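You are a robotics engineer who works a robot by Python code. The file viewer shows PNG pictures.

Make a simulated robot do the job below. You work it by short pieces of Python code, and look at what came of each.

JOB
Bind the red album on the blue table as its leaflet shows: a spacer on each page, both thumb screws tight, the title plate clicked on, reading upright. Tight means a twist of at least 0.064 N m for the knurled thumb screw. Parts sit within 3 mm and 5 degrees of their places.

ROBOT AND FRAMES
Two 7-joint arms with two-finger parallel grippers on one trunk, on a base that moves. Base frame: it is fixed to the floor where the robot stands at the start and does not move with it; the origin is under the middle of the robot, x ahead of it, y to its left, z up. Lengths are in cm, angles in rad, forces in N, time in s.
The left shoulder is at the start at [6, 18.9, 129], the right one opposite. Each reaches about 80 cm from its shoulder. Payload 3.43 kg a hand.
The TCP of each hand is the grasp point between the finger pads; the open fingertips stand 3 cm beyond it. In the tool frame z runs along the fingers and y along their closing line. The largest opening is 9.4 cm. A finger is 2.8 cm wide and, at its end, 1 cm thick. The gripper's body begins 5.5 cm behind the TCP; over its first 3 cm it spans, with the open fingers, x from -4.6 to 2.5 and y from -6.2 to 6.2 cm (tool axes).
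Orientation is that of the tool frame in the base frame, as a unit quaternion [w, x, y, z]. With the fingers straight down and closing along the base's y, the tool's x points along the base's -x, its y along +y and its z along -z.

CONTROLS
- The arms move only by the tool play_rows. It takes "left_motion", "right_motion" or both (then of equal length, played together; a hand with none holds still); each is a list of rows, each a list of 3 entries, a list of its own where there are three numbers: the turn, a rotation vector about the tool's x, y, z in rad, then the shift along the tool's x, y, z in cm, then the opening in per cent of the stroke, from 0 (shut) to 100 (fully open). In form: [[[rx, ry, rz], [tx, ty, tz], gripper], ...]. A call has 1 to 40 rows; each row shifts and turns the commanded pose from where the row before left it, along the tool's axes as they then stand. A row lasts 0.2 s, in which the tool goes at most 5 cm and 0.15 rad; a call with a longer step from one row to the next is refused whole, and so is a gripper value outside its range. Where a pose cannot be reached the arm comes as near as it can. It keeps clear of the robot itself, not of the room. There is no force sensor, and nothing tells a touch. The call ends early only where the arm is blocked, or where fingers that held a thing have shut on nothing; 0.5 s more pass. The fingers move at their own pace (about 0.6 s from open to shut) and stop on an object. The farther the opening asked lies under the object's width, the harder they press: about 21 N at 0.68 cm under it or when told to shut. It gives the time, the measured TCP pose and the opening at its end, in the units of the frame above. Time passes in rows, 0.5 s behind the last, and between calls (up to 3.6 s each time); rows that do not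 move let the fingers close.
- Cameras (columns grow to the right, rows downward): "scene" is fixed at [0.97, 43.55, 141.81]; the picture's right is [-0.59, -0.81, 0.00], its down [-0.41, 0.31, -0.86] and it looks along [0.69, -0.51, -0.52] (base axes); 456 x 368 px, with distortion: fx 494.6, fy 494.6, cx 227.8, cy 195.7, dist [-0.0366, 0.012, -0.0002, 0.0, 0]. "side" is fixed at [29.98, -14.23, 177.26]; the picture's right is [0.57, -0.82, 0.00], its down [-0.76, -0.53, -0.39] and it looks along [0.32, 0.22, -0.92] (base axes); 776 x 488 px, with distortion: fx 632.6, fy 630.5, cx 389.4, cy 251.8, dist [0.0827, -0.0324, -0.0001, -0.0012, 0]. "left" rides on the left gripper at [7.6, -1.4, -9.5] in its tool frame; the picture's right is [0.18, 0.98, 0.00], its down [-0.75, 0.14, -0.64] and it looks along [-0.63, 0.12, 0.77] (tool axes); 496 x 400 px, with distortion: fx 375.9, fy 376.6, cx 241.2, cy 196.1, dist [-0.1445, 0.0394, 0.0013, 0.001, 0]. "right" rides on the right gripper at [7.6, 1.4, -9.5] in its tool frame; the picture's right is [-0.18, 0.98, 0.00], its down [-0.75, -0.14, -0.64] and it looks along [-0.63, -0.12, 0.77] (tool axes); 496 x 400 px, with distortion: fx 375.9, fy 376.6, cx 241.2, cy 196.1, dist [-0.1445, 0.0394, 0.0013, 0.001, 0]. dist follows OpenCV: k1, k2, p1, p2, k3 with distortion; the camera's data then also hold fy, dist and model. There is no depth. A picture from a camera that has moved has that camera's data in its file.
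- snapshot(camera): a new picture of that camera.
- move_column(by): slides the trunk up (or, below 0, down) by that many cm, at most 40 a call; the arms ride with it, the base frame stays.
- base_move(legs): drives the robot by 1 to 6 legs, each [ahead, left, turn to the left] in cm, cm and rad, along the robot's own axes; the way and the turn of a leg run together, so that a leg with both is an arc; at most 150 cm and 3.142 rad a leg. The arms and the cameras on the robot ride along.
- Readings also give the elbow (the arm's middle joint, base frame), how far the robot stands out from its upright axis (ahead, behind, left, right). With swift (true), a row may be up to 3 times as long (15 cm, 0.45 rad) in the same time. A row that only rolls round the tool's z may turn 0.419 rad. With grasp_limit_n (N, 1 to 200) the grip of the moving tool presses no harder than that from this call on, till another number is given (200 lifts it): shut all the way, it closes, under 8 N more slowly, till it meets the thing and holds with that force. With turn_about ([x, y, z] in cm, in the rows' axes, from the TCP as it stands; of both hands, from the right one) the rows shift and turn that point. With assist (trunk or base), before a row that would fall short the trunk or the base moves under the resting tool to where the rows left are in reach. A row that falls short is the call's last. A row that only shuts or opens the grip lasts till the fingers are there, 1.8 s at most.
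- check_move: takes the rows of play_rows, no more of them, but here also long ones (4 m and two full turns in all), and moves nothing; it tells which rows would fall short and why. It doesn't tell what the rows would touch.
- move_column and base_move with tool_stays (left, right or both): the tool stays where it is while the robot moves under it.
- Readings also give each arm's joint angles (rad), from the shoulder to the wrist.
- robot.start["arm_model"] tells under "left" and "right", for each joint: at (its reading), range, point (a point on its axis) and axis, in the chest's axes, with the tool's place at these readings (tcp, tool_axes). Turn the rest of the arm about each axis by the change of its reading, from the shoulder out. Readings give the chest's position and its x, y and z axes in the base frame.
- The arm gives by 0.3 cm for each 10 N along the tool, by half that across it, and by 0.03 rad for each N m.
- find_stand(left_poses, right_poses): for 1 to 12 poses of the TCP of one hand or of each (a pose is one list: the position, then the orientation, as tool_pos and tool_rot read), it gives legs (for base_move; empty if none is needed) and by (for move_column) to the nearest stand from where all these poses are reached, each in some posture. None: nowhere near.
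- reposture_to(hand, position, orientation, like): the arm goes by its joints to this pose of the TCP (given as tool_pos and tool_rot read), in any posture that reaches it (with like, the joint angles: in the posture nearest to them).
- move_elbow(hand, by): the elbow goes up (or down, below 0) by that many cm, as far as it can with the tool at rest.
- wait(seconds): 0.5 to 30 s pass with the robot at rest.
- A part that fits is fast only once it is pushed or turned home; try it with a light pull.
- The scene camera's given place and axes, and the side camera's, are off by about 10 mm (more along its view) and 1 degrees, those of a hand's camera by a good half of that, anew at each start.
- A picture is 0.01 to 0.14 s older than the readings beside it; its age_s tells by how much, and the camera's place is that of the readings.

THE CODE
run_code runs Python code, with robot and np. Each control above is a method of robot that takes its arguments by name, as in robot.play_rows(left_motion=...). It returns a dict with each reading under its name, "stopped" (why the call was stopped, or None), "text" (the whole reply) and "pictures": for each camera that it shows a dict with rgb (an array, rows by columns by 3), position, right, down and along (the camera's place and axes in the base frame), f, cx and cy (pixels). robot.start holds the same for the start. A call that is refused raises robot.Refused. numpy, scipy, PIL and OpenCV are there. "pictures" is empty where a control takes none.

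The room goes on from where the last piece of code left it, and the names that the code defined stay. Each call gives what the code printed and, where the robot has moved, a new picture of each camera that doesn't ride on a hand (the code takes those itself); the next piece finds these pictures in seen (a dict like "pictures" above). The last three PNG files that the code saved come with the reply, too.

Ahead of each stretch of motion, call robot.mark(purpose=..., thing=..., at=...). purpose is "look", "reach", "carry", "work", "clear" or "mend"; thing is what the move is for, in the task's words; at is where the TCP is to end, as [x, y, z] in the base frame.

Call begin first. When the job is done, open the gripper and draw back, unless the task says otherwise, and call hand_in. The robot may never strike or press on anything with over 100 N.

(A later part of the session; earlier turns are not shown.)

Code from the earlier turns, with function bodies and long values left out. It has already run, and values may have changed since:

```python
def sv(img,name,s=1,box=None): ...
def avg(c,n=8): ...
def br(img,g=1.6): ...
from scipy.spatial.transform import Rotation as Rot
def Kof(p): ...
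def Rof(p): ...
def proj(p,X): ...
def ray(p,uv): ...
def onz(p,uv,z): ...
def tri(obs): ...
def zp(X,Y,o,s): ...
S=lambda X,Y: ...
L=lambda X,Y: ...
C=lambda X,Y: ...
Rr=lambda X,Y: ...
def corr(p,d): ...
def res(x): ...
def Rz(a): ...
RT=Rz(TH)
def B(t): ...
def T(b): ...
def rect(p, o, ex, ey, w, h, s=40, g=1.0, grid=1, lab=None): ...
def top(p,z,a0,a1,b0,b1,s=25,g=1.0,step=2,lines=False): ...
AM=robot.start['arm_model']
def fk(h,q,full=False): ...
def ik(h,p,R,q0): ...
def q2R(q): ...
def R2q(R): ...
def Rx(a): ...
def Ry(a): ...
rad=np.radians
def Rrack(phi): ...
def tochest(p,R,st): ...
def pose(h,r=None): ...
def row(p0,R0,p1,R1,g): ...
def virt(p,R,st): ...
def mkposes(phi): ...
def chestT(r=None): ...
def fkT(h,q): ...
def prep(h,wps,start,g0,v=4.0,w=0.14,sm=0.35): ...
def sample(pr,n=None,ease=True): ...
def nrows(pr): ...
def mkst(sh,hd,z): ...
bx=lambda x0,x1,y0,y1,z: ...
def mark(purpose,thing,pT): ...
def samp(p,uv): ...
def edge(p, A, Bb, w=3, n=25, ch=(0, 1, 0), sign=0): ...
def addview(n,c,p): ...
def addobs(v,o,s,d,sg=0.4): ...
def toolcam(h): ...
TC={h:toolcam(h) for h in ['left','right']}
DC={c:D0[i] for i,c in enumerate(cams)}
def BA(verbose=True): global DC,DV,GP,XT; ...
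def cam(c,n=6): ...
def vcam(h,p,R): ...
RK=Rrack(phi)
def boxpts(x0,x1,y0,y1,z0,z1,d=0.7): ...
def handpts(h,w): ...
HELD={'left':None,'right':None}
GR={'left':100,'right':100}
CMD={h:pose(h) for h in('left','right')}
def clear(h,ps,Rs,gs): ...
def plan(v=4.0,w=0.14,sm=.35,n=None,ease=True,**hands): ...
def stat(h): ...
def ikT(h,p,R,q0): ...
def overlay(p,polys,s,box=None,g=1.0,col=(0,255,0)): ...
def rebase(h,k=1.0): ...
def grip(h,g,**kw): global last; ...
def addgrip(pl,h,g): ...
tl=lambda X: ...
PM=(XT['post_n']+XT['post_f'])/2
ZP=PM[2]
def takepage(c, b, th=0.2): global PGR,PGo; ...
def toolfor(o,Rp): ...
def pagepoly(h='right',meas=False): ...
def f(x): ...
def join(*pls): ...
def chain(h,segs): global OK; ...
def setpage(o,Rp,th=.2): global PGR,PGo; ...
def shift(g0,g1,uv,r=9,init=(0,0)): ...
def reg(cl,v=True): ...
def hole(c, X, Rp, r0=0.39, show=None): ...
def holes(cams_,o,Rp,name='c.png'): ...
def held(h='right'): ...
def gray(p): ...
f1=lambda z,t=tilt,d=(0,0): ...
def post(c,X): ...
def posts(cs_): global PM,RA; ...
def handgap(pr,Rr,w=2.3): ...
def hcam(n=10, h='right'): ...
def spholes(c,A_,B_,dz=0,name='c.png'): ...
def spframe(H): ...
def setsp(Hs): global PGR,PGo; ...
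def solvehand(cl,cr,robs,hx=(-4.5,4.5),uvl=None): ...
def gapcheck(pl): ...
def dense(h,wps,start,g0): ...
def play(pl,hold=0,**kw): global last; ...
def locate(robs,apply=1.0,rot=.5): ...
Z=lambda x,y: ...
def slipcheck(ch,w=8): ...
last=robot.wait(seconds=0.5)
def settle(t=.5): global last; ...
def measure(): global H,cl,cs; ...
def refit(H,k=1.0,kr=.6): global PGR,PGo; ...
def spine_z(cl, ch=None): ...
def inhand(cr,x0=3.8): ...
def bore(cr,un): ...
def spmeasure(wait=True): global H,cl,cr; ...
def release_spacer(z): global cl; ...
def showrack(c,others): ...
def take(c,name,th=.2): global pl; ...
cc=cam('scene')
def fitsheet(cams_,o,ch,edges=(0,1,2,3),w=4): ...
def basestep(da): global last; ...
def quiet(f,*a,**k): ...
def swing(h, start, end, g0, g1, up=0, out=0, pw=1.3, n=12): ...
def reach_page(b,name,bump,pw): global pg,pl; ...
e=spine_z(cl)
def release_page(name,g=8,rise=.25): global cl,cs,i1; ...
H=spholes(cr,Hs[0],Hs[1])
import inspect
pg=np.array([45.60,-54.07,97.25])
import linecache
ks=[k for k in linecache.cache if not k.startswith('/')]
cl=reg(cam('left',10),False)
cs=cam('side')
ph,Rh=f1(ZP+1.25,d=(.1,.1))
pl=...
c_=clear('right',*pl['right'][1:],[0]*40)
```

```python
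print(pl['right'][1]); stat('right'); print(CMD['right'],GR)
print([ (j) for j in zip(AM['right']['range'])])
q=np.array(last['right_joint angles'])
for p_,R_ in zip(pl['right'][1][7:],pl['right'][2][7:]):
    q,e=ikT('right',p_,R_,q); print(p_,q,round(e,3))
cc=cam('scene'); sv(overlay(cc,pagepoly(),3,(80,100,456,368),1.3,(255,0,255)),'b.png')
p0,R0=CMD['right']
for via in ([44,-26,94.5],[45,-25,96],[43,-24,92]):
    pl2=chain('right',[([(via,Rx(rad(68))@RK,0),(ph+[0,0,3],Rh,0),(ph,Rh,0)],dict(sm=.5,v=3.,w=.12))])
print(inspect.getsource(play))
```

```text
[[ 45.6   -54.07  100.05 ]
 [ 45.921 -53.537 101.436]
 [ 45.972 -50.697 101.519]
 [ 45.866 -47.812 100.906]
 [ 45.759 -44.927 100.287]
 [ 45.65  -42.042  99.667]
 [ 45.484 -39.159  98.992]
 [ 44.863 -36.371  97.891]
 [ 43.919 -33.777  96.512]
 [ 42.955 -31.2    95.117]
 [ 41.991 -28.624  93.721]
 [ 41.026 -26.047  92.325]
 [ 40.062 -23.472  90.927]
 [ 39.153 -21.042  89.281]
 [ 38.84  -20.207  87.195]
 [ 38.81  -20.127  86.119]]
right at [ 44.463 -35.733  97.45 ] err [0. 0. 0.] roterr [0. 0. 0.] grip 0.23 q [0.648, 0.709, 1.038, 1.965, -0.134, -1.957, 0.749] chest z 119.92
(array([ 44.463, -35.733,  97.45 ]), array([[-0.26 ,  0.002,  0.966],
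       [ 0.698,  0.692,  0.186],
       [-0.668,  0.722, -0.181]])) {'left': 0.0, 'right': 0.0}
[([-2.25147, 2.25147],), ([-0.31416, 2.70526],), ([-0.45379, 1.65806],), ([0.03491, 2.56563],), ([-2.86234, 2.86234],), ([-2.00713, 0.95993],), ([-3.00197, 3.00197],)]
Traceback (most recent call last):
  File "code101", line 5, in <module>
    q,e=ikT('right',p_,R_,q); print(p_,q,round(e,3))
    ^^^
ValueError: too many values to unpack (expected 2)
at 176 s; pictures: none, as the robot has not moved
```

```python
q=np.array(last['right_joint angles'])
for p_,R_ in zip(pl['right'][1][7:],pl['right'][2][7:]):
    r=ikT('right',p_,R_,q); q=r[0]; print(p_,r)
cc=cam('scene'); sv(overlay(cc,pagepoly(),3,(80,100,456,368),1.3,(255,0,255)),'b.png')
p0,R0=CMD['right']
for via in ([44,-26,94.5],[45,-25,96],[43,-24,92]):
    pl2=chain('right',[([(via,Rx(rad(68))@RK,0),(ph+[0,0,3],Rh,0),(ph,Rh,0)],dict(sm=.5,v=3.,w=.12))])
print(Rh)
```

```text
[ 44.863 -36.371  97.891] (array([ 0.682,  0.44 ,  1.318,  1.788, -0.156, -1.784,  0.723]), np.float64(0.0001846989305011849), np.float64(0.22292375918321938))
[ 43.919 -33.777  96.512] (array([ 0.518,  0.509,  1.359,  1.713, -0.011, -1.845,  0.894]), np.float64(0.00022412073226765554), np.float64(0.1622879724404538))
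[ 42.955 -31.2    95.117] (array([ 0.338,  0.59 ,  1.378,  1.632,  0.158, -1.884,  1.081]), np.float64(0.0002489357119586564), np.float64(0.12293985164235455))
[ 41.991 -28.624  93.721] (array([ 0.153,  0.681,  1.374,  1.551,  0.339, -1.896,  1.273]), np.float64(0.00025692291825222906), np.float64(0.11083639452189042))
[ 41.026 -26.047  92.325] (array([-0.026,  0.777,  1.348,  1.47 ,  0.516, -1.882,  1.451]), np.float64(0.00024364528781386667), np.float64(0.12483759218203128))
[ 40.062 -23.472  90.927] (array([-0.186,  0.871,  1.311,  1.385,  0.672, -1.849,  1.603]), np.float64(0.0002105905921877897), np.float64(0.15764865269004957))
[ 39.153 -21.042  89.281] (array([-0.317,  0.968,  1.273,  1.28 ,  0.798, -1.809,  1.715]), np.float64(0.00017086532925258017), np.float64(0.1981401104877658))
[ 38.84  -20.207  87.195] (array([-0.357,  1.065,  1.257,  1.169,  0.834, -1.788,  1.738]), np.float64(0.00014976755846329165), np.float64(0.21958477654214503))
[ 38.81  -20.127  86.119] (array([-0.361,  1.111,  1.253,  1.116,  0.836, -1.78 ,  1.734]), np.float64(0.0001426683685809995), np.float64(0.22686251803162238))
right 9 rows; near: {('album', 'fing'): (1.3, 9), ('table', 'body'): (2.17, 9), ('posts', 'held'): (0.89, 9), ('album', 'held'): (1.15, 9)}
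every row is in reach
right 10 rows; near: {('album', 'fing'): (1.3, 10), ('table', 'body'): (2.17, 10), ('posts', 'held'): (0.89, 10), ('album', 'held'): (1.15, 10)}
every row is in reach
right 9 rows; near: {('album', 'held'): (1.15, 9), ('album', 'fing'): (1.3, 9), ('table', 'body'): (2.17, 9), ('posts', 'held'): (0.89, 9)}
every row is in reach
[[-0.257  0.     0.966]
 [ 0.963  0.087  0.256]
 [-0.084  0.996 -0.023]]
at 176 s; pictures: scene, side, b.png
```

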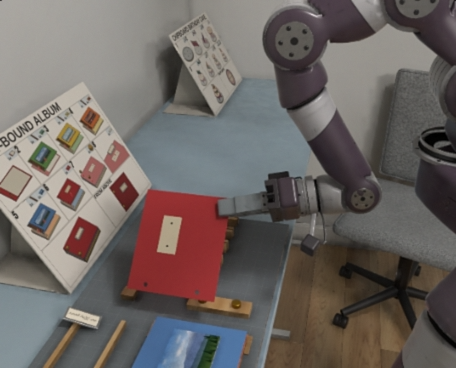

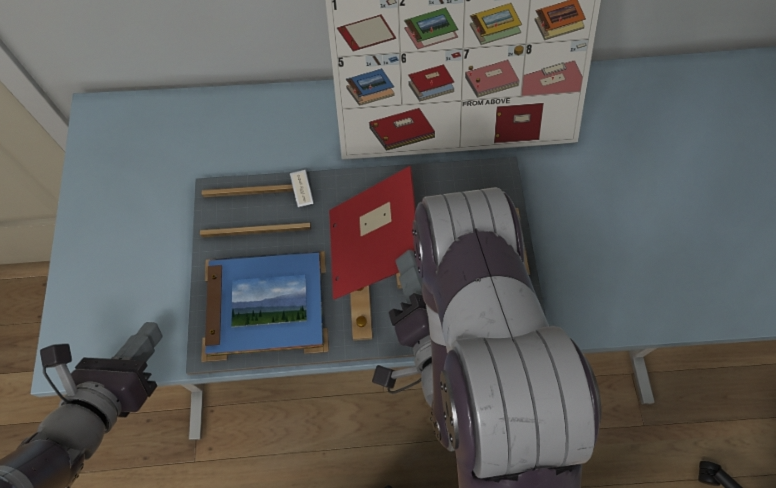

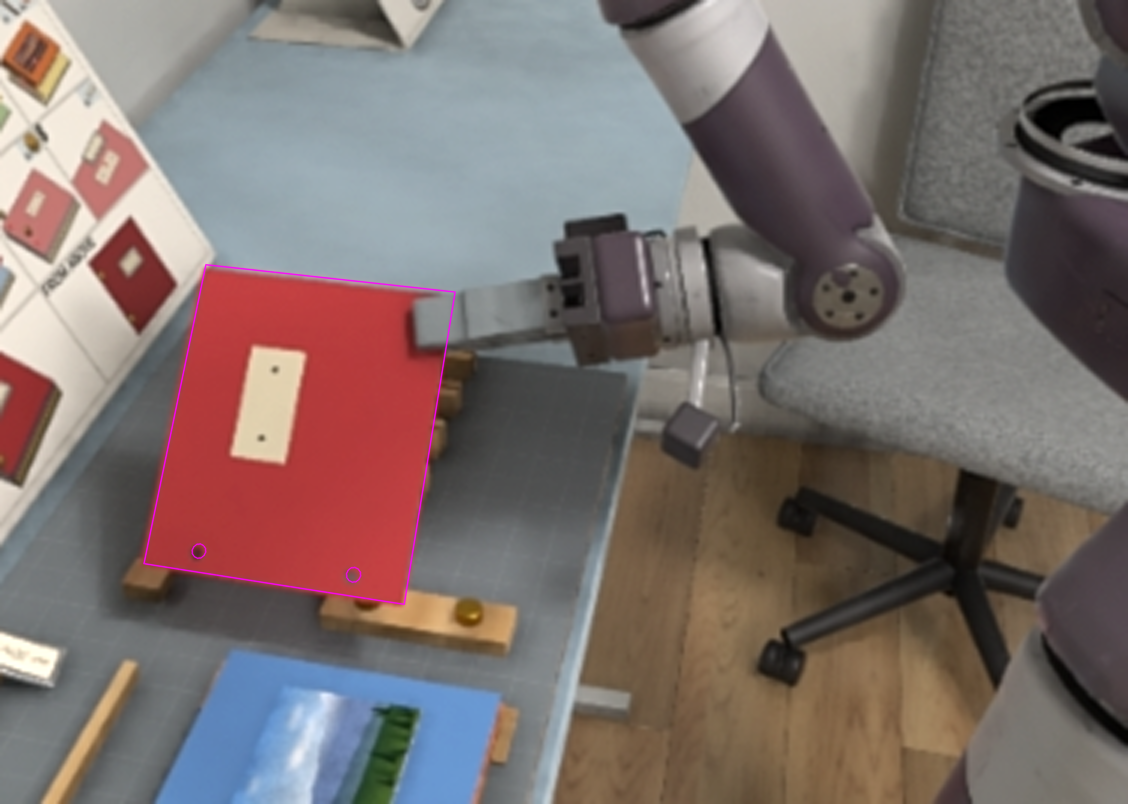

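```python
pl=chain('right',[([([46,-30.5,95.2],Rx(rad(58))@RK,0),([43.5,-23.5,91],Rx(rad(76))@RK,0),(ph+[.3,-.2,2.6],Rh,0),(ph,Rh,0)],dict(sm=.5,v=2.8,w=.12))]); assert OK
c_=clear('right',*pl['right'][1:],[0]*40); print(c_); assert all(v[0]>.8 for k,v in c_.items())
play(pl); e=measure(); print(e)
sv(overlay(cl,pagepoly(),3,(240,0,496,300),1.3,(255,0,255)),'a.png')
```

```text
right 10 rows; near: {('posts', 'held'): (0.89, 10), ('album', 'fing'): (1.3, 10), ('table', 'body'): (2.17, 10), ('album', 'held'): (1.15, 10)}
every row is in reach
{('posts', 'held'): (0.89, 10), ('album', 'fing'): (1.3, 10), ('table', 'body'): (2.17, 10), ('album', 'held'): (1.15, 10)}
right at [ 39.013 -20.146  86.16 ] err [ 0.202 -0.019  0.041] roterr [-0.007 -0.006 -0.006] grip 0.23 q [-0.36, 1.094, 1.279, 1.103, 0.841, -1.782, 1.728] chest z 119.74
hole [43.286 -5.165 84.717] vs post [0.455 0.112 0.998] [array([0. , 0.2]), array([-0. , -0.1])] [np.float64(0.337), np.float64(0.344)]
hole [52.301 -5.234 84.719] vs post [0.467 0.056 0.997] [array([0. , 0.1]), array([-0. , -0.1])] [np.float64(0.342), np.float64(0.352)]
dist 9.014749915540925
0.47051659998725537
at 180 s; pictures: scene, side, c.png, a.png
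```

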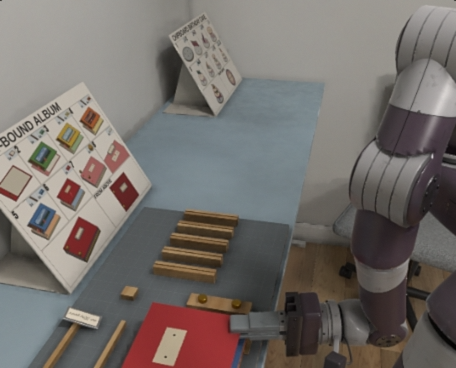

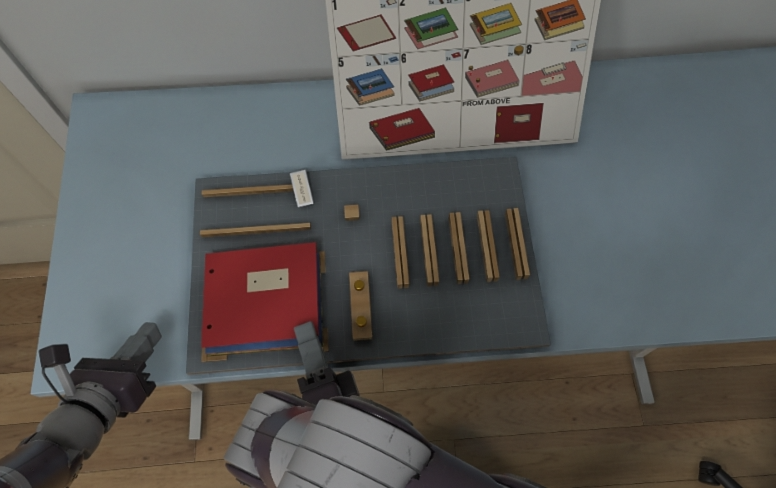

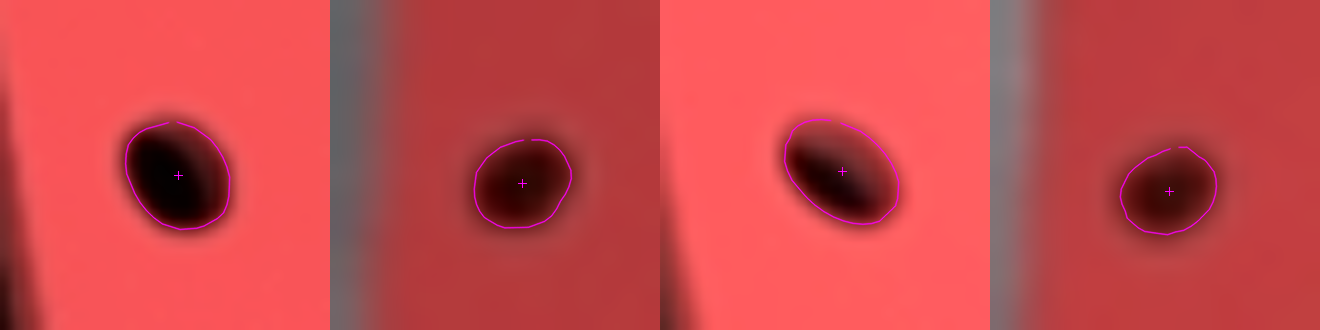

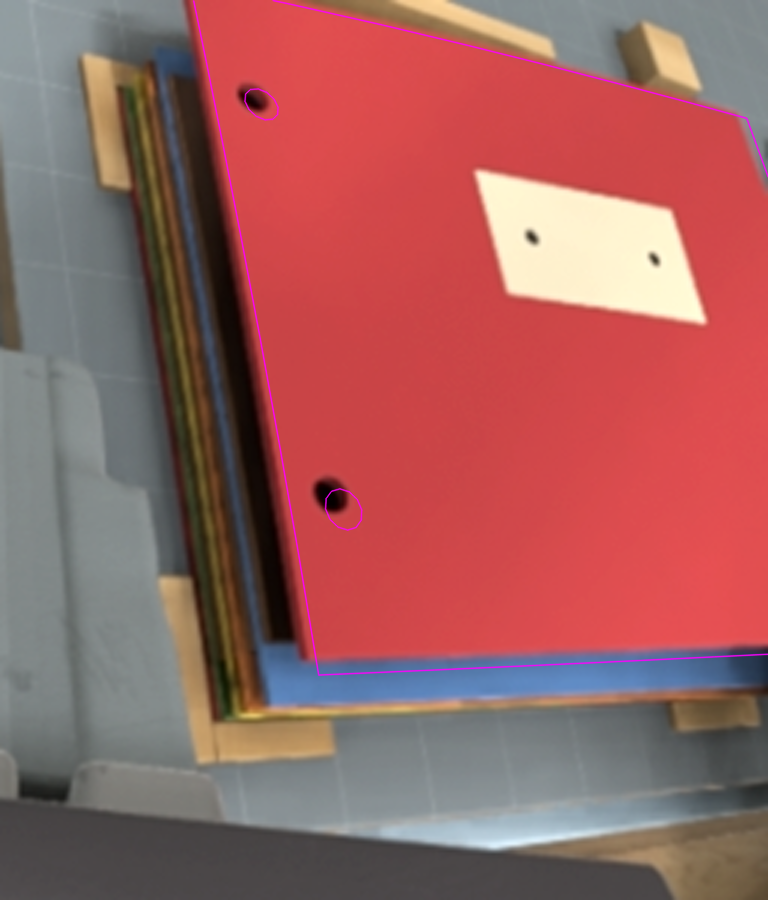

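```python
cl_cov=cl; cs_cov=cs; H_cov=H.copy()
refit(H,.85)
pl=chain('right',[([(*f1(ZP+.5),0)],dict(n=3))]); assert OK; play(pl)
e=measure(); print(e)
sv(overlay(cl,pagepoly(),3,(240,0,496,300),1.3,(255,0,255)),'a.png')
```

```text
right 3 rows; near: {('album', 'fing'): (0.89, 3), ('table', 'body'): (2.21, 1), ('posts', 'held'): (0.35, 3), ('album', 'held'): (0.62, 3)}
every row is in reach
right at [ 38.544 -20.214  85.73 ] err [0.084 0.032 0.145] roterr [ 0.    -0.001 -0.001] grip 0.23 q [-0.374, 1.112, 1.283, 1.091, 0.846, -1.784, 1.744] chest z 119.74
hole [42.74  -5.183 84.366] vs post [-0.091  0.094  0.646] [array([0. , 0.1]), array([-0., -0.])] [np.float64(0.349), np.float64(0.363)]
hole [51.723 -5.166 84.338] vs post [-0.11   0.124  0.616] [array([0.1, 0.3]), array([-0.1, -0.1])] [np.float64(0.347), np.float64(0.355)]
dist 8.983064364965184
0.16628076511706216
at 181 s; pictures: scene, side, c.png, a.png
```

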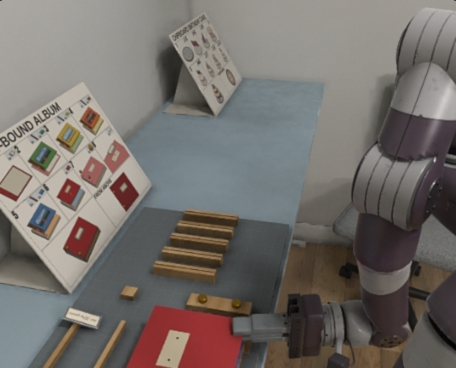

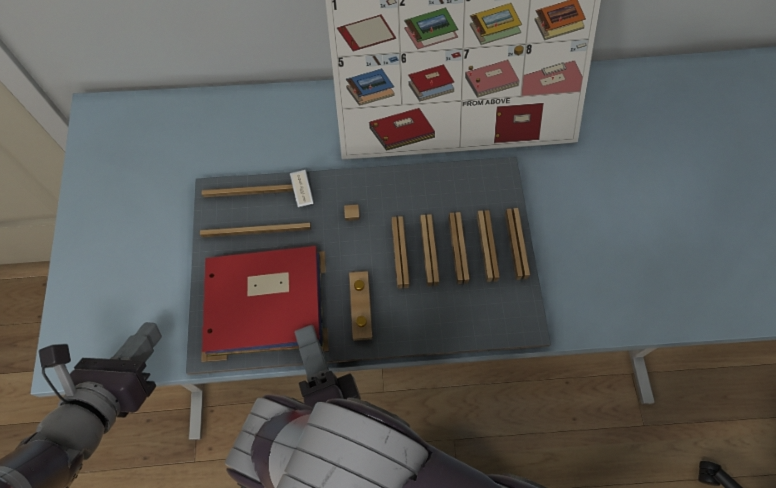

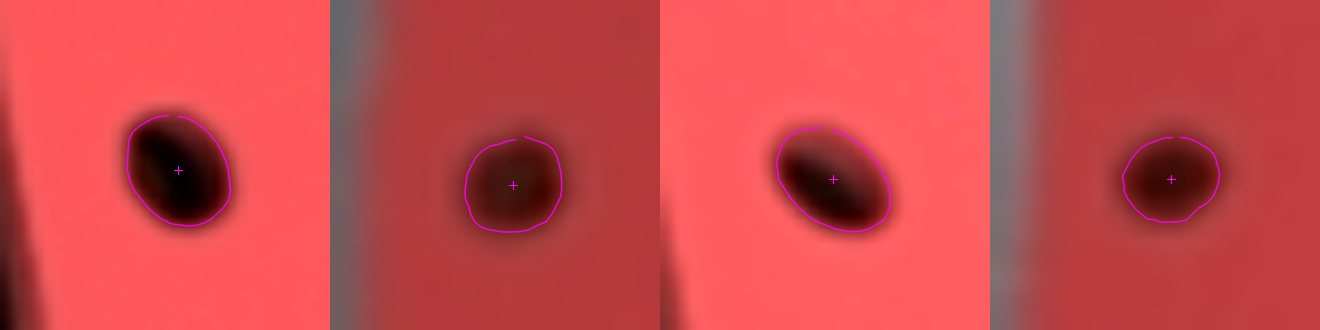

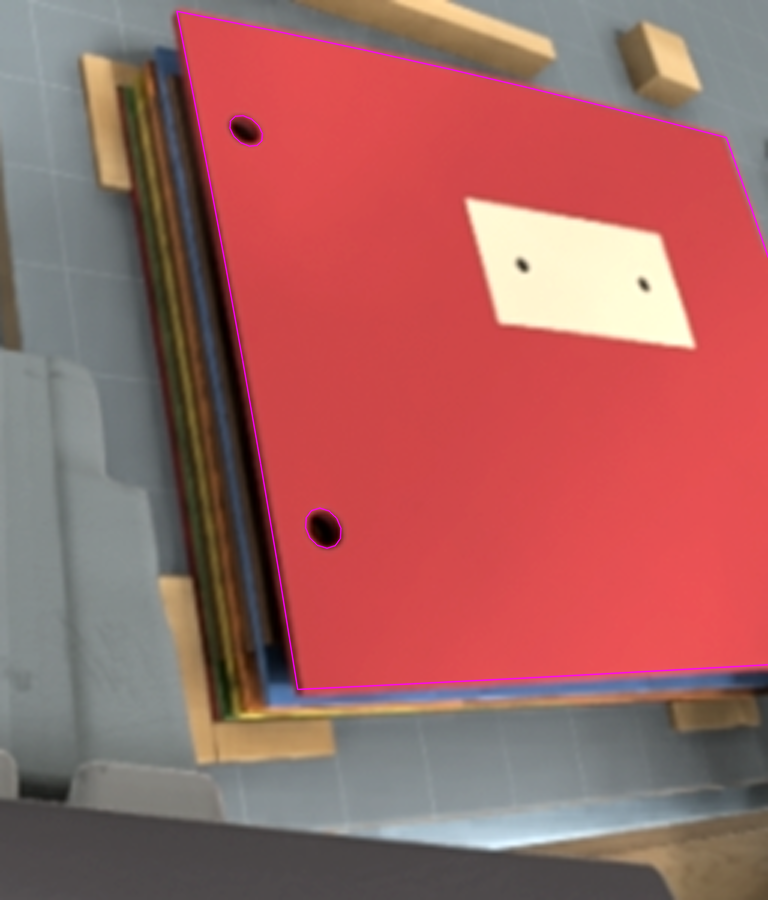

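```python
refit(H,.8,.3)
pl=chain('right',[([(*f1(ZP+.4,d=(0,.02)),0)],dict(n=2))]); assert OK; play(pl)
e=measure(); print(e)
```

```text
right 2 rows; near: {('album', 'fing'): (0.68, 2), ('table', 'body'): (2.43, 2), ('posts', 'held'): (0.14, 2), ('album', 'held'): (0.41, 2)}
every row is in reach
right at [ 38.681 -20.172  85.33 ] err [ 0.158  0.133 -0.041] roterr [0. 0. 0.] grip 0.23 q [-0.368, 1.129, 1.278, 1.077, 0.841, -1.784, 1.74] chest z 119.74
hole [42.82  -5.198 84.037] vs post [-0.011  0.078  0.318] [array([0., 0.]), array([-0., -0.])] [np.float64(0.346), np.float64(0.372)]
hole [51.814 -5.184 84.012] vs post [-0.02   0.106  0.29 ] [array([0., 0.]), array([-0., -0.])] [np.float64(0.342), np.float64(0.36)]
dist 8.993162677130163
0.10751141158855626
at 182 s; pictures: scene, side, c.png
```

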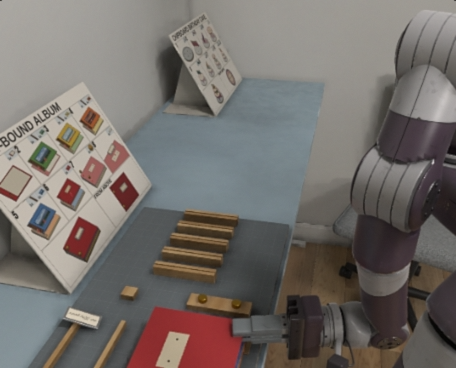

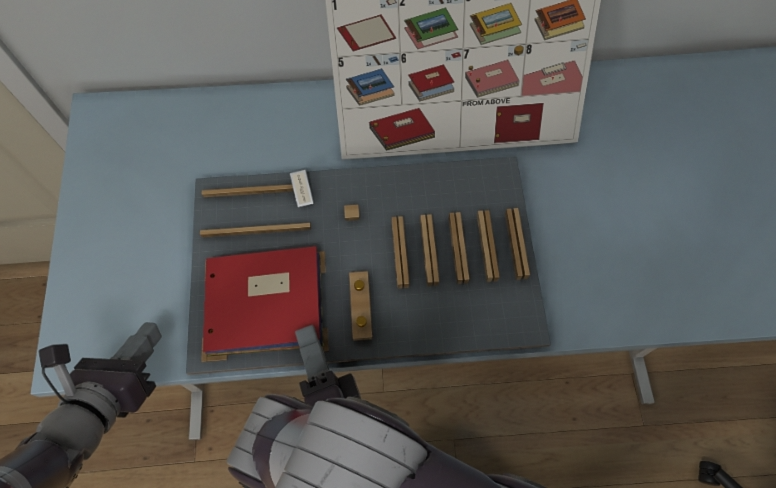

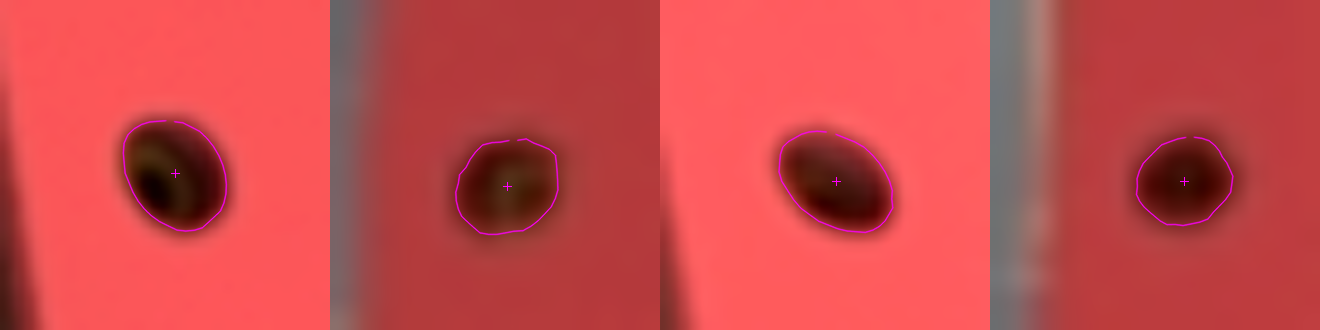

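```python
refit(H,1,.3)
pl=chain('right',[([(*f1(ZP+.28,d=(0,.02)),0)],dict(n=1)),([(*f1(ZP+.04,d=(0,.01)),0)],dict(n=2,ease=False))]); assert OK; play(pl)
e=measure(); print(e,spine_z(cl))
sv(overlay(cl,pagepoly(),4,(260,0,420,265),1.3,(255,0,255)),'a.png')
```

```text
right 3 rows; near: {('album', 'fing'): (0.41, 3), ('table', 'body'): (2.43, 1), ('posts', 'held'): (-0.12, 3), ('album', 'held'): (0.14, 3), ('table', 'fing'): (2.32, 3), ('table', 'held'): (2.48, 3)}
every row is in reach
right at [ 38.505 -20.325  85.02 ] err [-0.019  0.054 -0.08 ] roterr [0.    0.001 0.001] grip 0.23 q [-0.367, 1.14, 1.274, 1.068, 0.84, -1.784, 1.74] chest z 119.74
hole [42.811 -5.259 83.783] vs post [-0.02   0.018  0.063] [array([0., 0.]), array([-0., -0.])] [np.float64(0.379), np.float64(0.365)]
hole [51.805 -5.256 83.75 ] vs post [-0.029  0.034  0.028] [array([0. , 0.2]), array([-0. , -0.1])] [np.float64(0.383), np.float64(0.353)]
dist 8.993460668830737
0.044268768648372384 0.3999999999999524
at 184 s; pictures: scene, side, c.png, a.png
```

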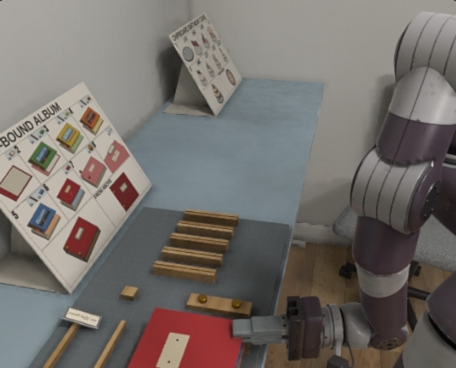

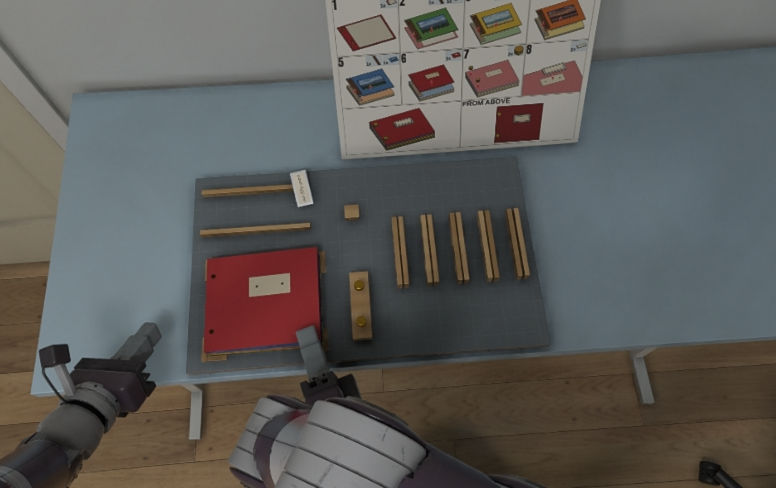

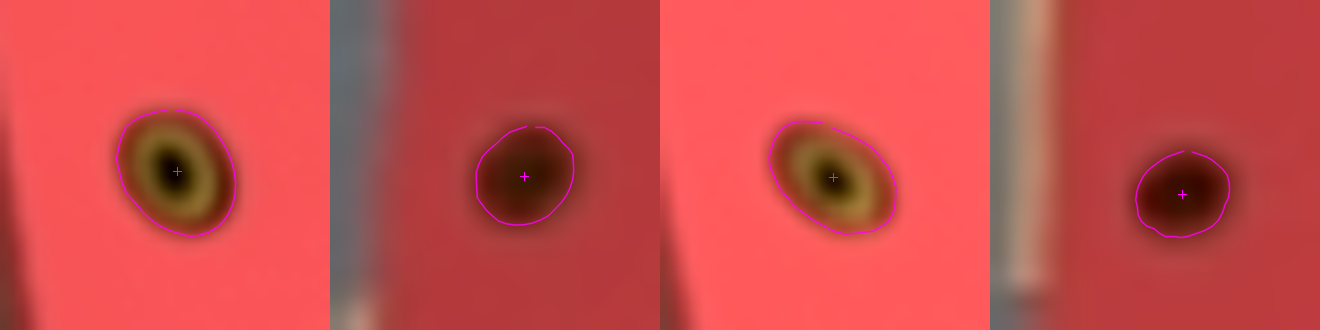

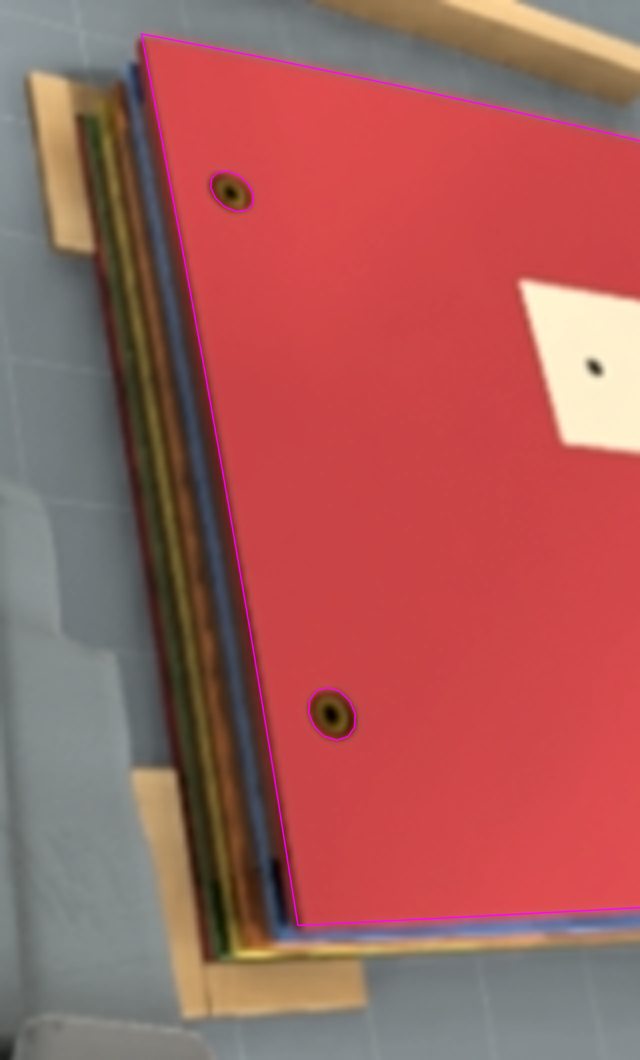

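```python
c0=cam('left'); dL=T(cl['position'])-T(c0['position']); print('reg - reading',dL)
pL,RL=CMD['left']; print(pL,RL)
# tool pose implied by the registered camera
t=corr(TC['left'],DC['left']); Mt=np.c_[t['right'],t['down'],t['along']]; Mw=RT.T@np.c_[cl['right'],cl['down'],cl['along']]
Rr=Mw@np.linalg.inv(Mt); pr_=T(cl['position'])-Rr@t['position']; print('registered tool',pr_,pr_-pL,Rot.from_matrix(Rr@RL.T).as_rotvec())
tips=np.array([[x,y,z] for x,z in[(-1.33,2.75),(-1.1,3.0)] for y in(-.7,0,.7)])@RL.T; print(tips)
low=tips[tips[:,2].argmin()]; pHold=np.array([45.0,-5.1,83.74])-low; print(pHold)
HELD['left']=None
plL=chain('left',[([(pHold+[0,.3,1.2],RL,0)],dict(v=3)),([(pHold+[0,0,.25],RL,0)],dict(n=2))])
print(ikT('left',pHold,RL,last['left_joint angles']))
from scipy.spatial import cKDTree
def gap2(pr,Rr,pl_,Rl,w=2.3,wl=0):
    A=np.vstack(list(handpts('right',w).values()))@Rr.T+pr; Bq=np.vstack(list(handpts('left',wl).values()))@Rl.T+pl_
    return cKDTree(A).query(Bq)[0].min()
print(gap2(*CMD['right'],pHold,RL)); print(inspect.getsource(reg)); sv(cl['rgb'],'a.png',2)
```

```text
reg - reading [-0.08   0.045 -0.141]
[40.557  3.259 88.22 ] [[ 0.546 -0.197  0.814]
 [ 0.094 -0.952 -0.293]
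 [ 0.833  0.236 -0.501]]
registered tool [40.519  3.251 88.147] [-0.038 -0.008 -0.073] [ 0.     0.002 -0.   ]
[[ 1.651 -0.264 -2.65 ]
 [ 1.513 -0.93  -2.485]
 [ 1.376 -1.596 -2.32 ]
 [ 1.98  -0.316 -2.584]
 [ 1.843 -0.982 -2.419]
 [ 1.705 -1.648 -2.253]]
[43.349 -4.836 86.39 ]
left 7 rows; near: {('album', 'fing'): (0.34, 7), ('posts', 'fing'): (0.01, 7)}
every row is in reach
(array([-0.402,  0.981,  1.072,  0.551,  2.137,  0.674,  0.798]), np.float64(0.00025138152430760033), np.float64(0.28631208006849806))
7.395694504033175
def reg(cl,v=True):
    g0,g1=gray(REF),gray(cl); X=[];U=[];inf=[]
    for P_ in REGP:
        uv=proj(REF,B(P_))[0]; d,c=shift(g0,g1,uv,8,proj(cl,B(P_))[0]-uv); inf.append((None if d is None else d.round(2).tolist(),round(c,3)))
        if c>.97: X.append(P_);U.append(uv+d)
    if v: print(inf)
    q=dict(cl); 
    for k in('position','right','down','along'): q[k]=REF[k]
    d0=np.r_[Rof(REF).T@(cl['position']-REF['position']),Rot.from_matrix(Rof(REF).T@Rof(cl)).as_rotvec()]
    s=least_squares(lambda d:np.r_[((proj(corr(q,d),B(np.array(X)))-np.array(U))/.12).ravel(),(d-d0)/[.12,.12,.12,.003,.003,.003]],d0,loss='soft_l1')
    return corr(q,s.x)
at 184 s; pictures: scene, side, a.png
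```

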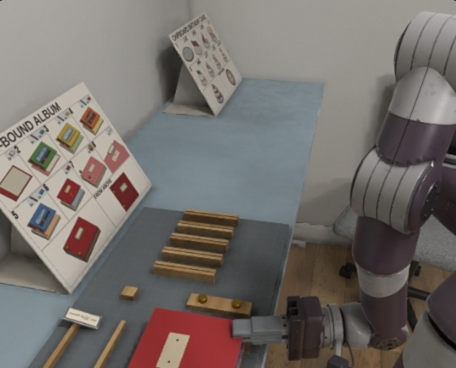

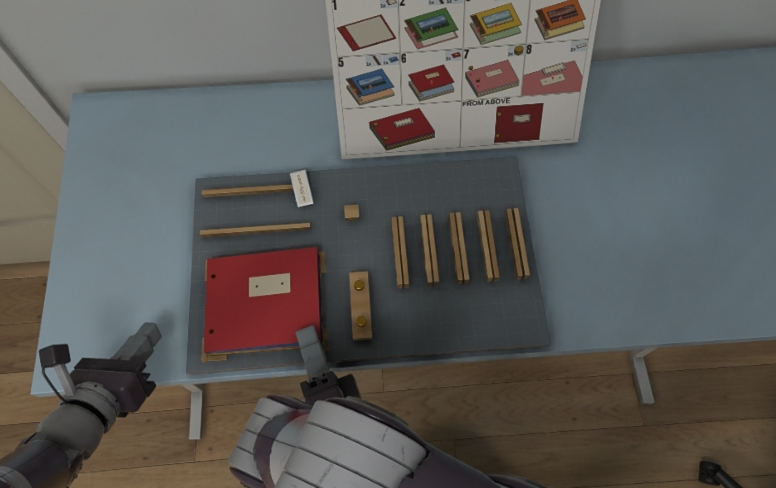

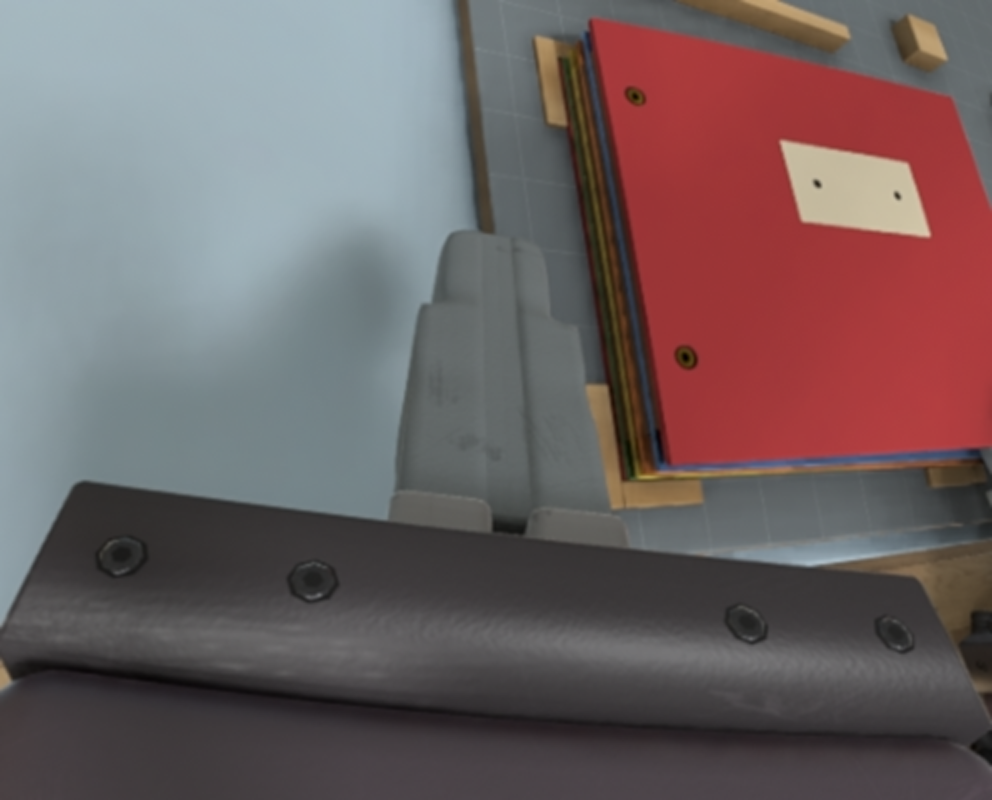

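```python
cl_seat=cl; pHold=pHold+[0.04,0,.07]
plL=chain('left',[([(pHold+[0,.3,1.2],RL,0),(pHold+[0,0,.35],RL,0)],dict(v=2.4,sm=.3))]); assert OK
mark('reach','cover',pHold); play(plL); settle(); stat('right')
c1=cam('left',10); cs=cam('side'); show=[]
U=[hole(c1,X,np.eye(3),.37,show)[0] for X in H]; sv(np.hstack(show),'c.png')
for u,X in zip(U,H): print(T(onz(c1,u,X[2]))-X)
sv(overlay(c1,pagepoly(),2,None,1.2,(255,0,255)),'a.png')
```

```text
left 6 rows; near: {('posts', 'fing'): (0.16, 6), ('album', 'fing'): (0.51, 6)}
every row is in reach
left at [43.315 -4.801 86.91 ] err [-0.073  0.035  0.1  ] roterr [ 0. -0.  0.] grip 0.0 q [-0.405, 1.14, 0.522, 1.136, 2.313, 0.791, 0.565] chest z 119.74
right at [ 38.514 -20.345  85.01 ] err [-0.01   0.034 -0.09 ] roterr [0.    0.001 0.001] grip 0.23 q [-0.367, 1.14, 1.276, 1.068, 0.84, -1.784, 1.74] chest z 119.74
[-0.086  0.021  0.   ]
[ 0.15  -0.075  0.   ]
at 186 s; pictures: scene, side, c.png, a.png
```

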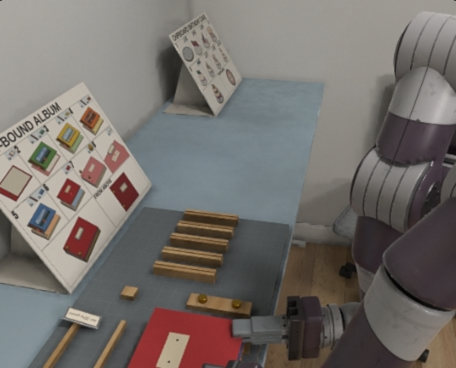

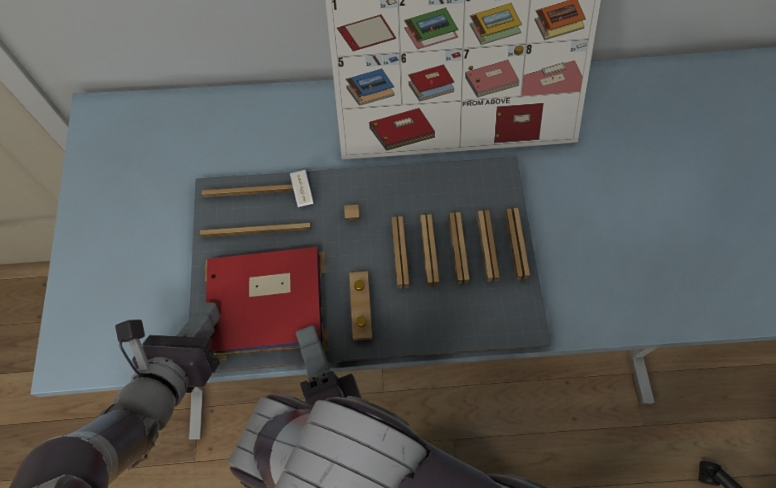

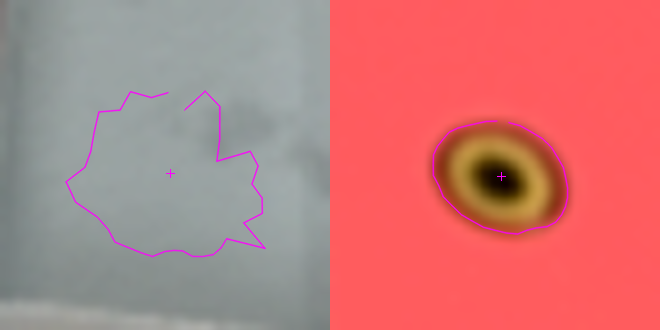

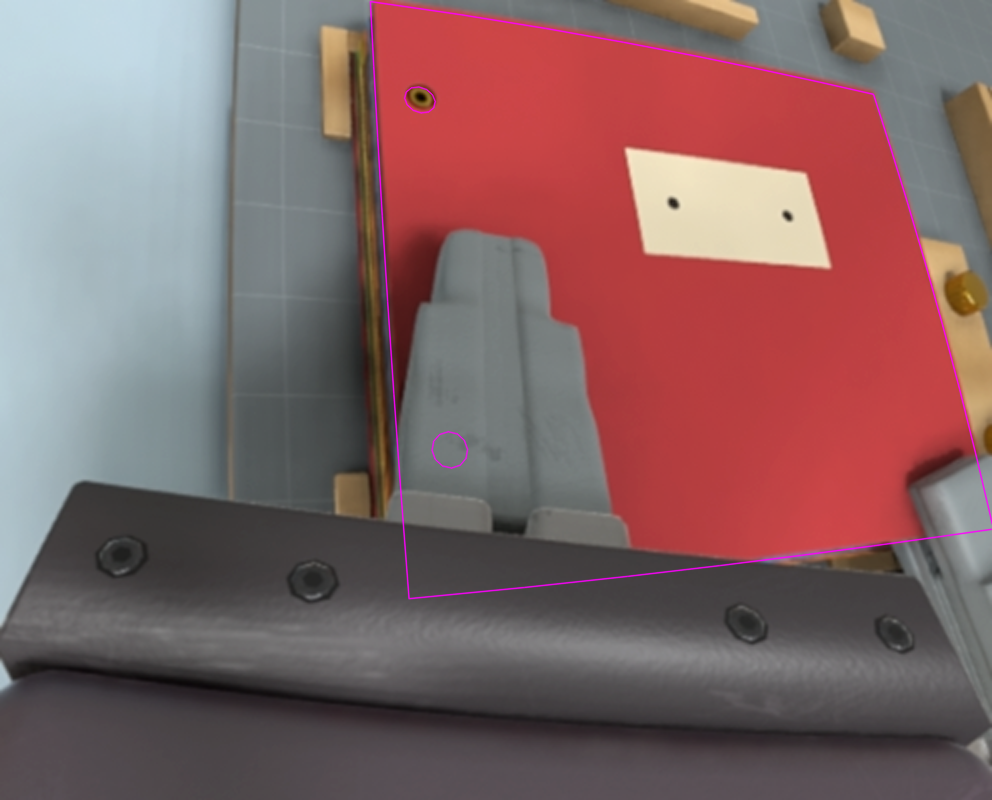

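```python
p0=CMD['left'][0]; p1=p0+[0,0,-.55]
plL=chain('left',[([(p1,RL,0)],dict(n=3,ease=False))]); assert OK; mark('work','cover',p1); play(plL)
c2=cam('left',10); show=[]
u=hole(c2,H[1],np.eye(3),.37,show)[0]; print(u,U[1],T(onz(c2,u,H[1][2]))-H[1]); sv(np.hstack(show),'c.png')
sv(overlay(c2,pagepoly(),2,None,1.2,(255,0,255)),'a.png')
```

```text
left 3 rows; near: {('posts', 'fing'): (-0.23, 3), ('album', 'fing'): (-0.04, 3), ('table', 'fing'): (2.31, 3)}
every row is in reach
left at [43.339 -4.898 86.64 ] err [-0.049 -0.062  0.38 ] roterr [-0.001 -0.006  0.001] grip 0.0 q [-0.403, 1.155, 0.52, 1.122, 2.314, 0.796, 0.564] chest z 119.6
[210.974  46.718] [210.237  47.754] [ 0.082 -0.097  0.   ]
at 187 s; pictures: scene, side, c.png, a.png
```

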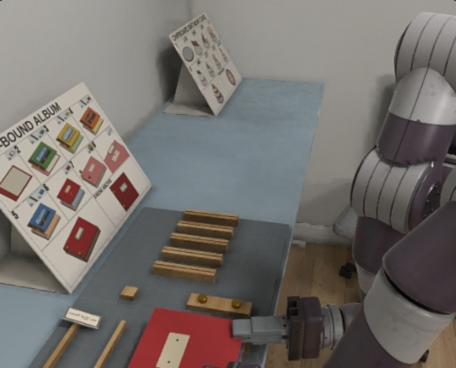

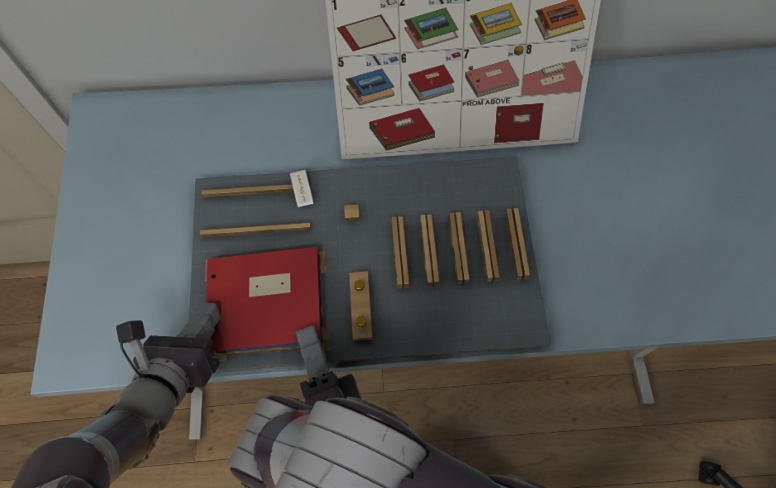

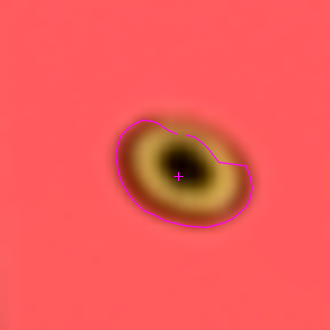

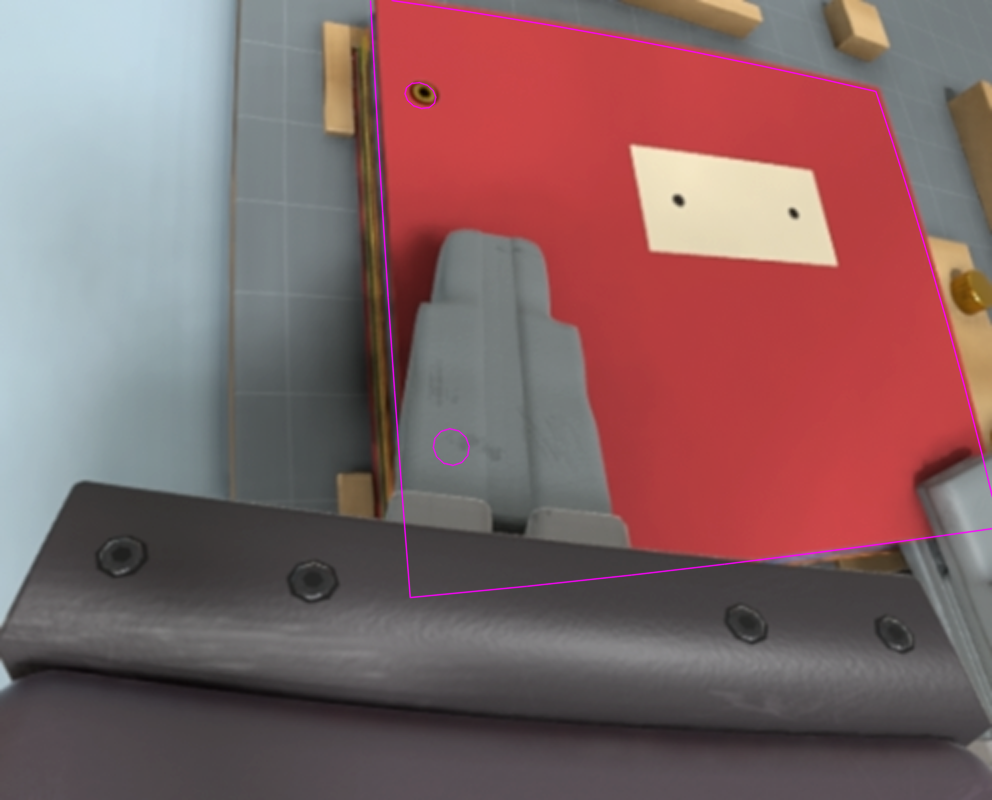

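```python
p1,R1=CMD['right']; HELD['right']=None
p2=p1+[0,0,.12]; p3=p2+[-.5,-4.2,0]
pl=chain('right',[([(p2,R1,10)],dict(n=1)),([(p2,R1,10.01)],dict(n=1)),([(p3,R1,10)],dict(n=5))]); assert OK; mark('clear','cover',p3); play(pl)
stat('left')
c3=cam('left',10); show=[]; u=hole(c3,H[1],np.eye(3),.37,show)[0]; sv(np.hstack(show),'c.png'); sv(c3['rgb'],'a.png',2)
cs=cam('side'); fitsheet([(cs,(1,2))],[PM[0],PM[1],83.7],(1,-1,0)); sv(cam('right')['rgb'],'b.png',2)
```

```text
right 7 rows; near: {('table', 'fing'): (2.03, 1), ('album', 'fing'): (0.11, 1), ('table', 'body'): (2.43, 1), ('holder', 'fing'): (1.14, 7)}
every row is in reach
right at [ 38.056 -24.584  85.29 ] err [ 0.032 -0.005  0.07 ] roterr [-0.002 -0.001 -0.001] grip 0.85 q [-0.251, 1.141, 1.346, 1.1, 0.747, -1.888, 1.78] chest z 119.59
left at [43.557 -4.805 86.52 ] err [0.169 0.031 0.26 ] roterr [-0.    -0.007 -0.   ] grip 0.0 q [-0.405, 1.157, 0.518, 1.121, 2.314, 0.794, 0.564] chest z 119.59
sheet [  6.32  -13.611 177.259   0.002] vs posts [-41.012  -8.328  93.538] [0.0, 0.0]
at 189 s; pictures: scene, side, c.png, a.png, b.png
```

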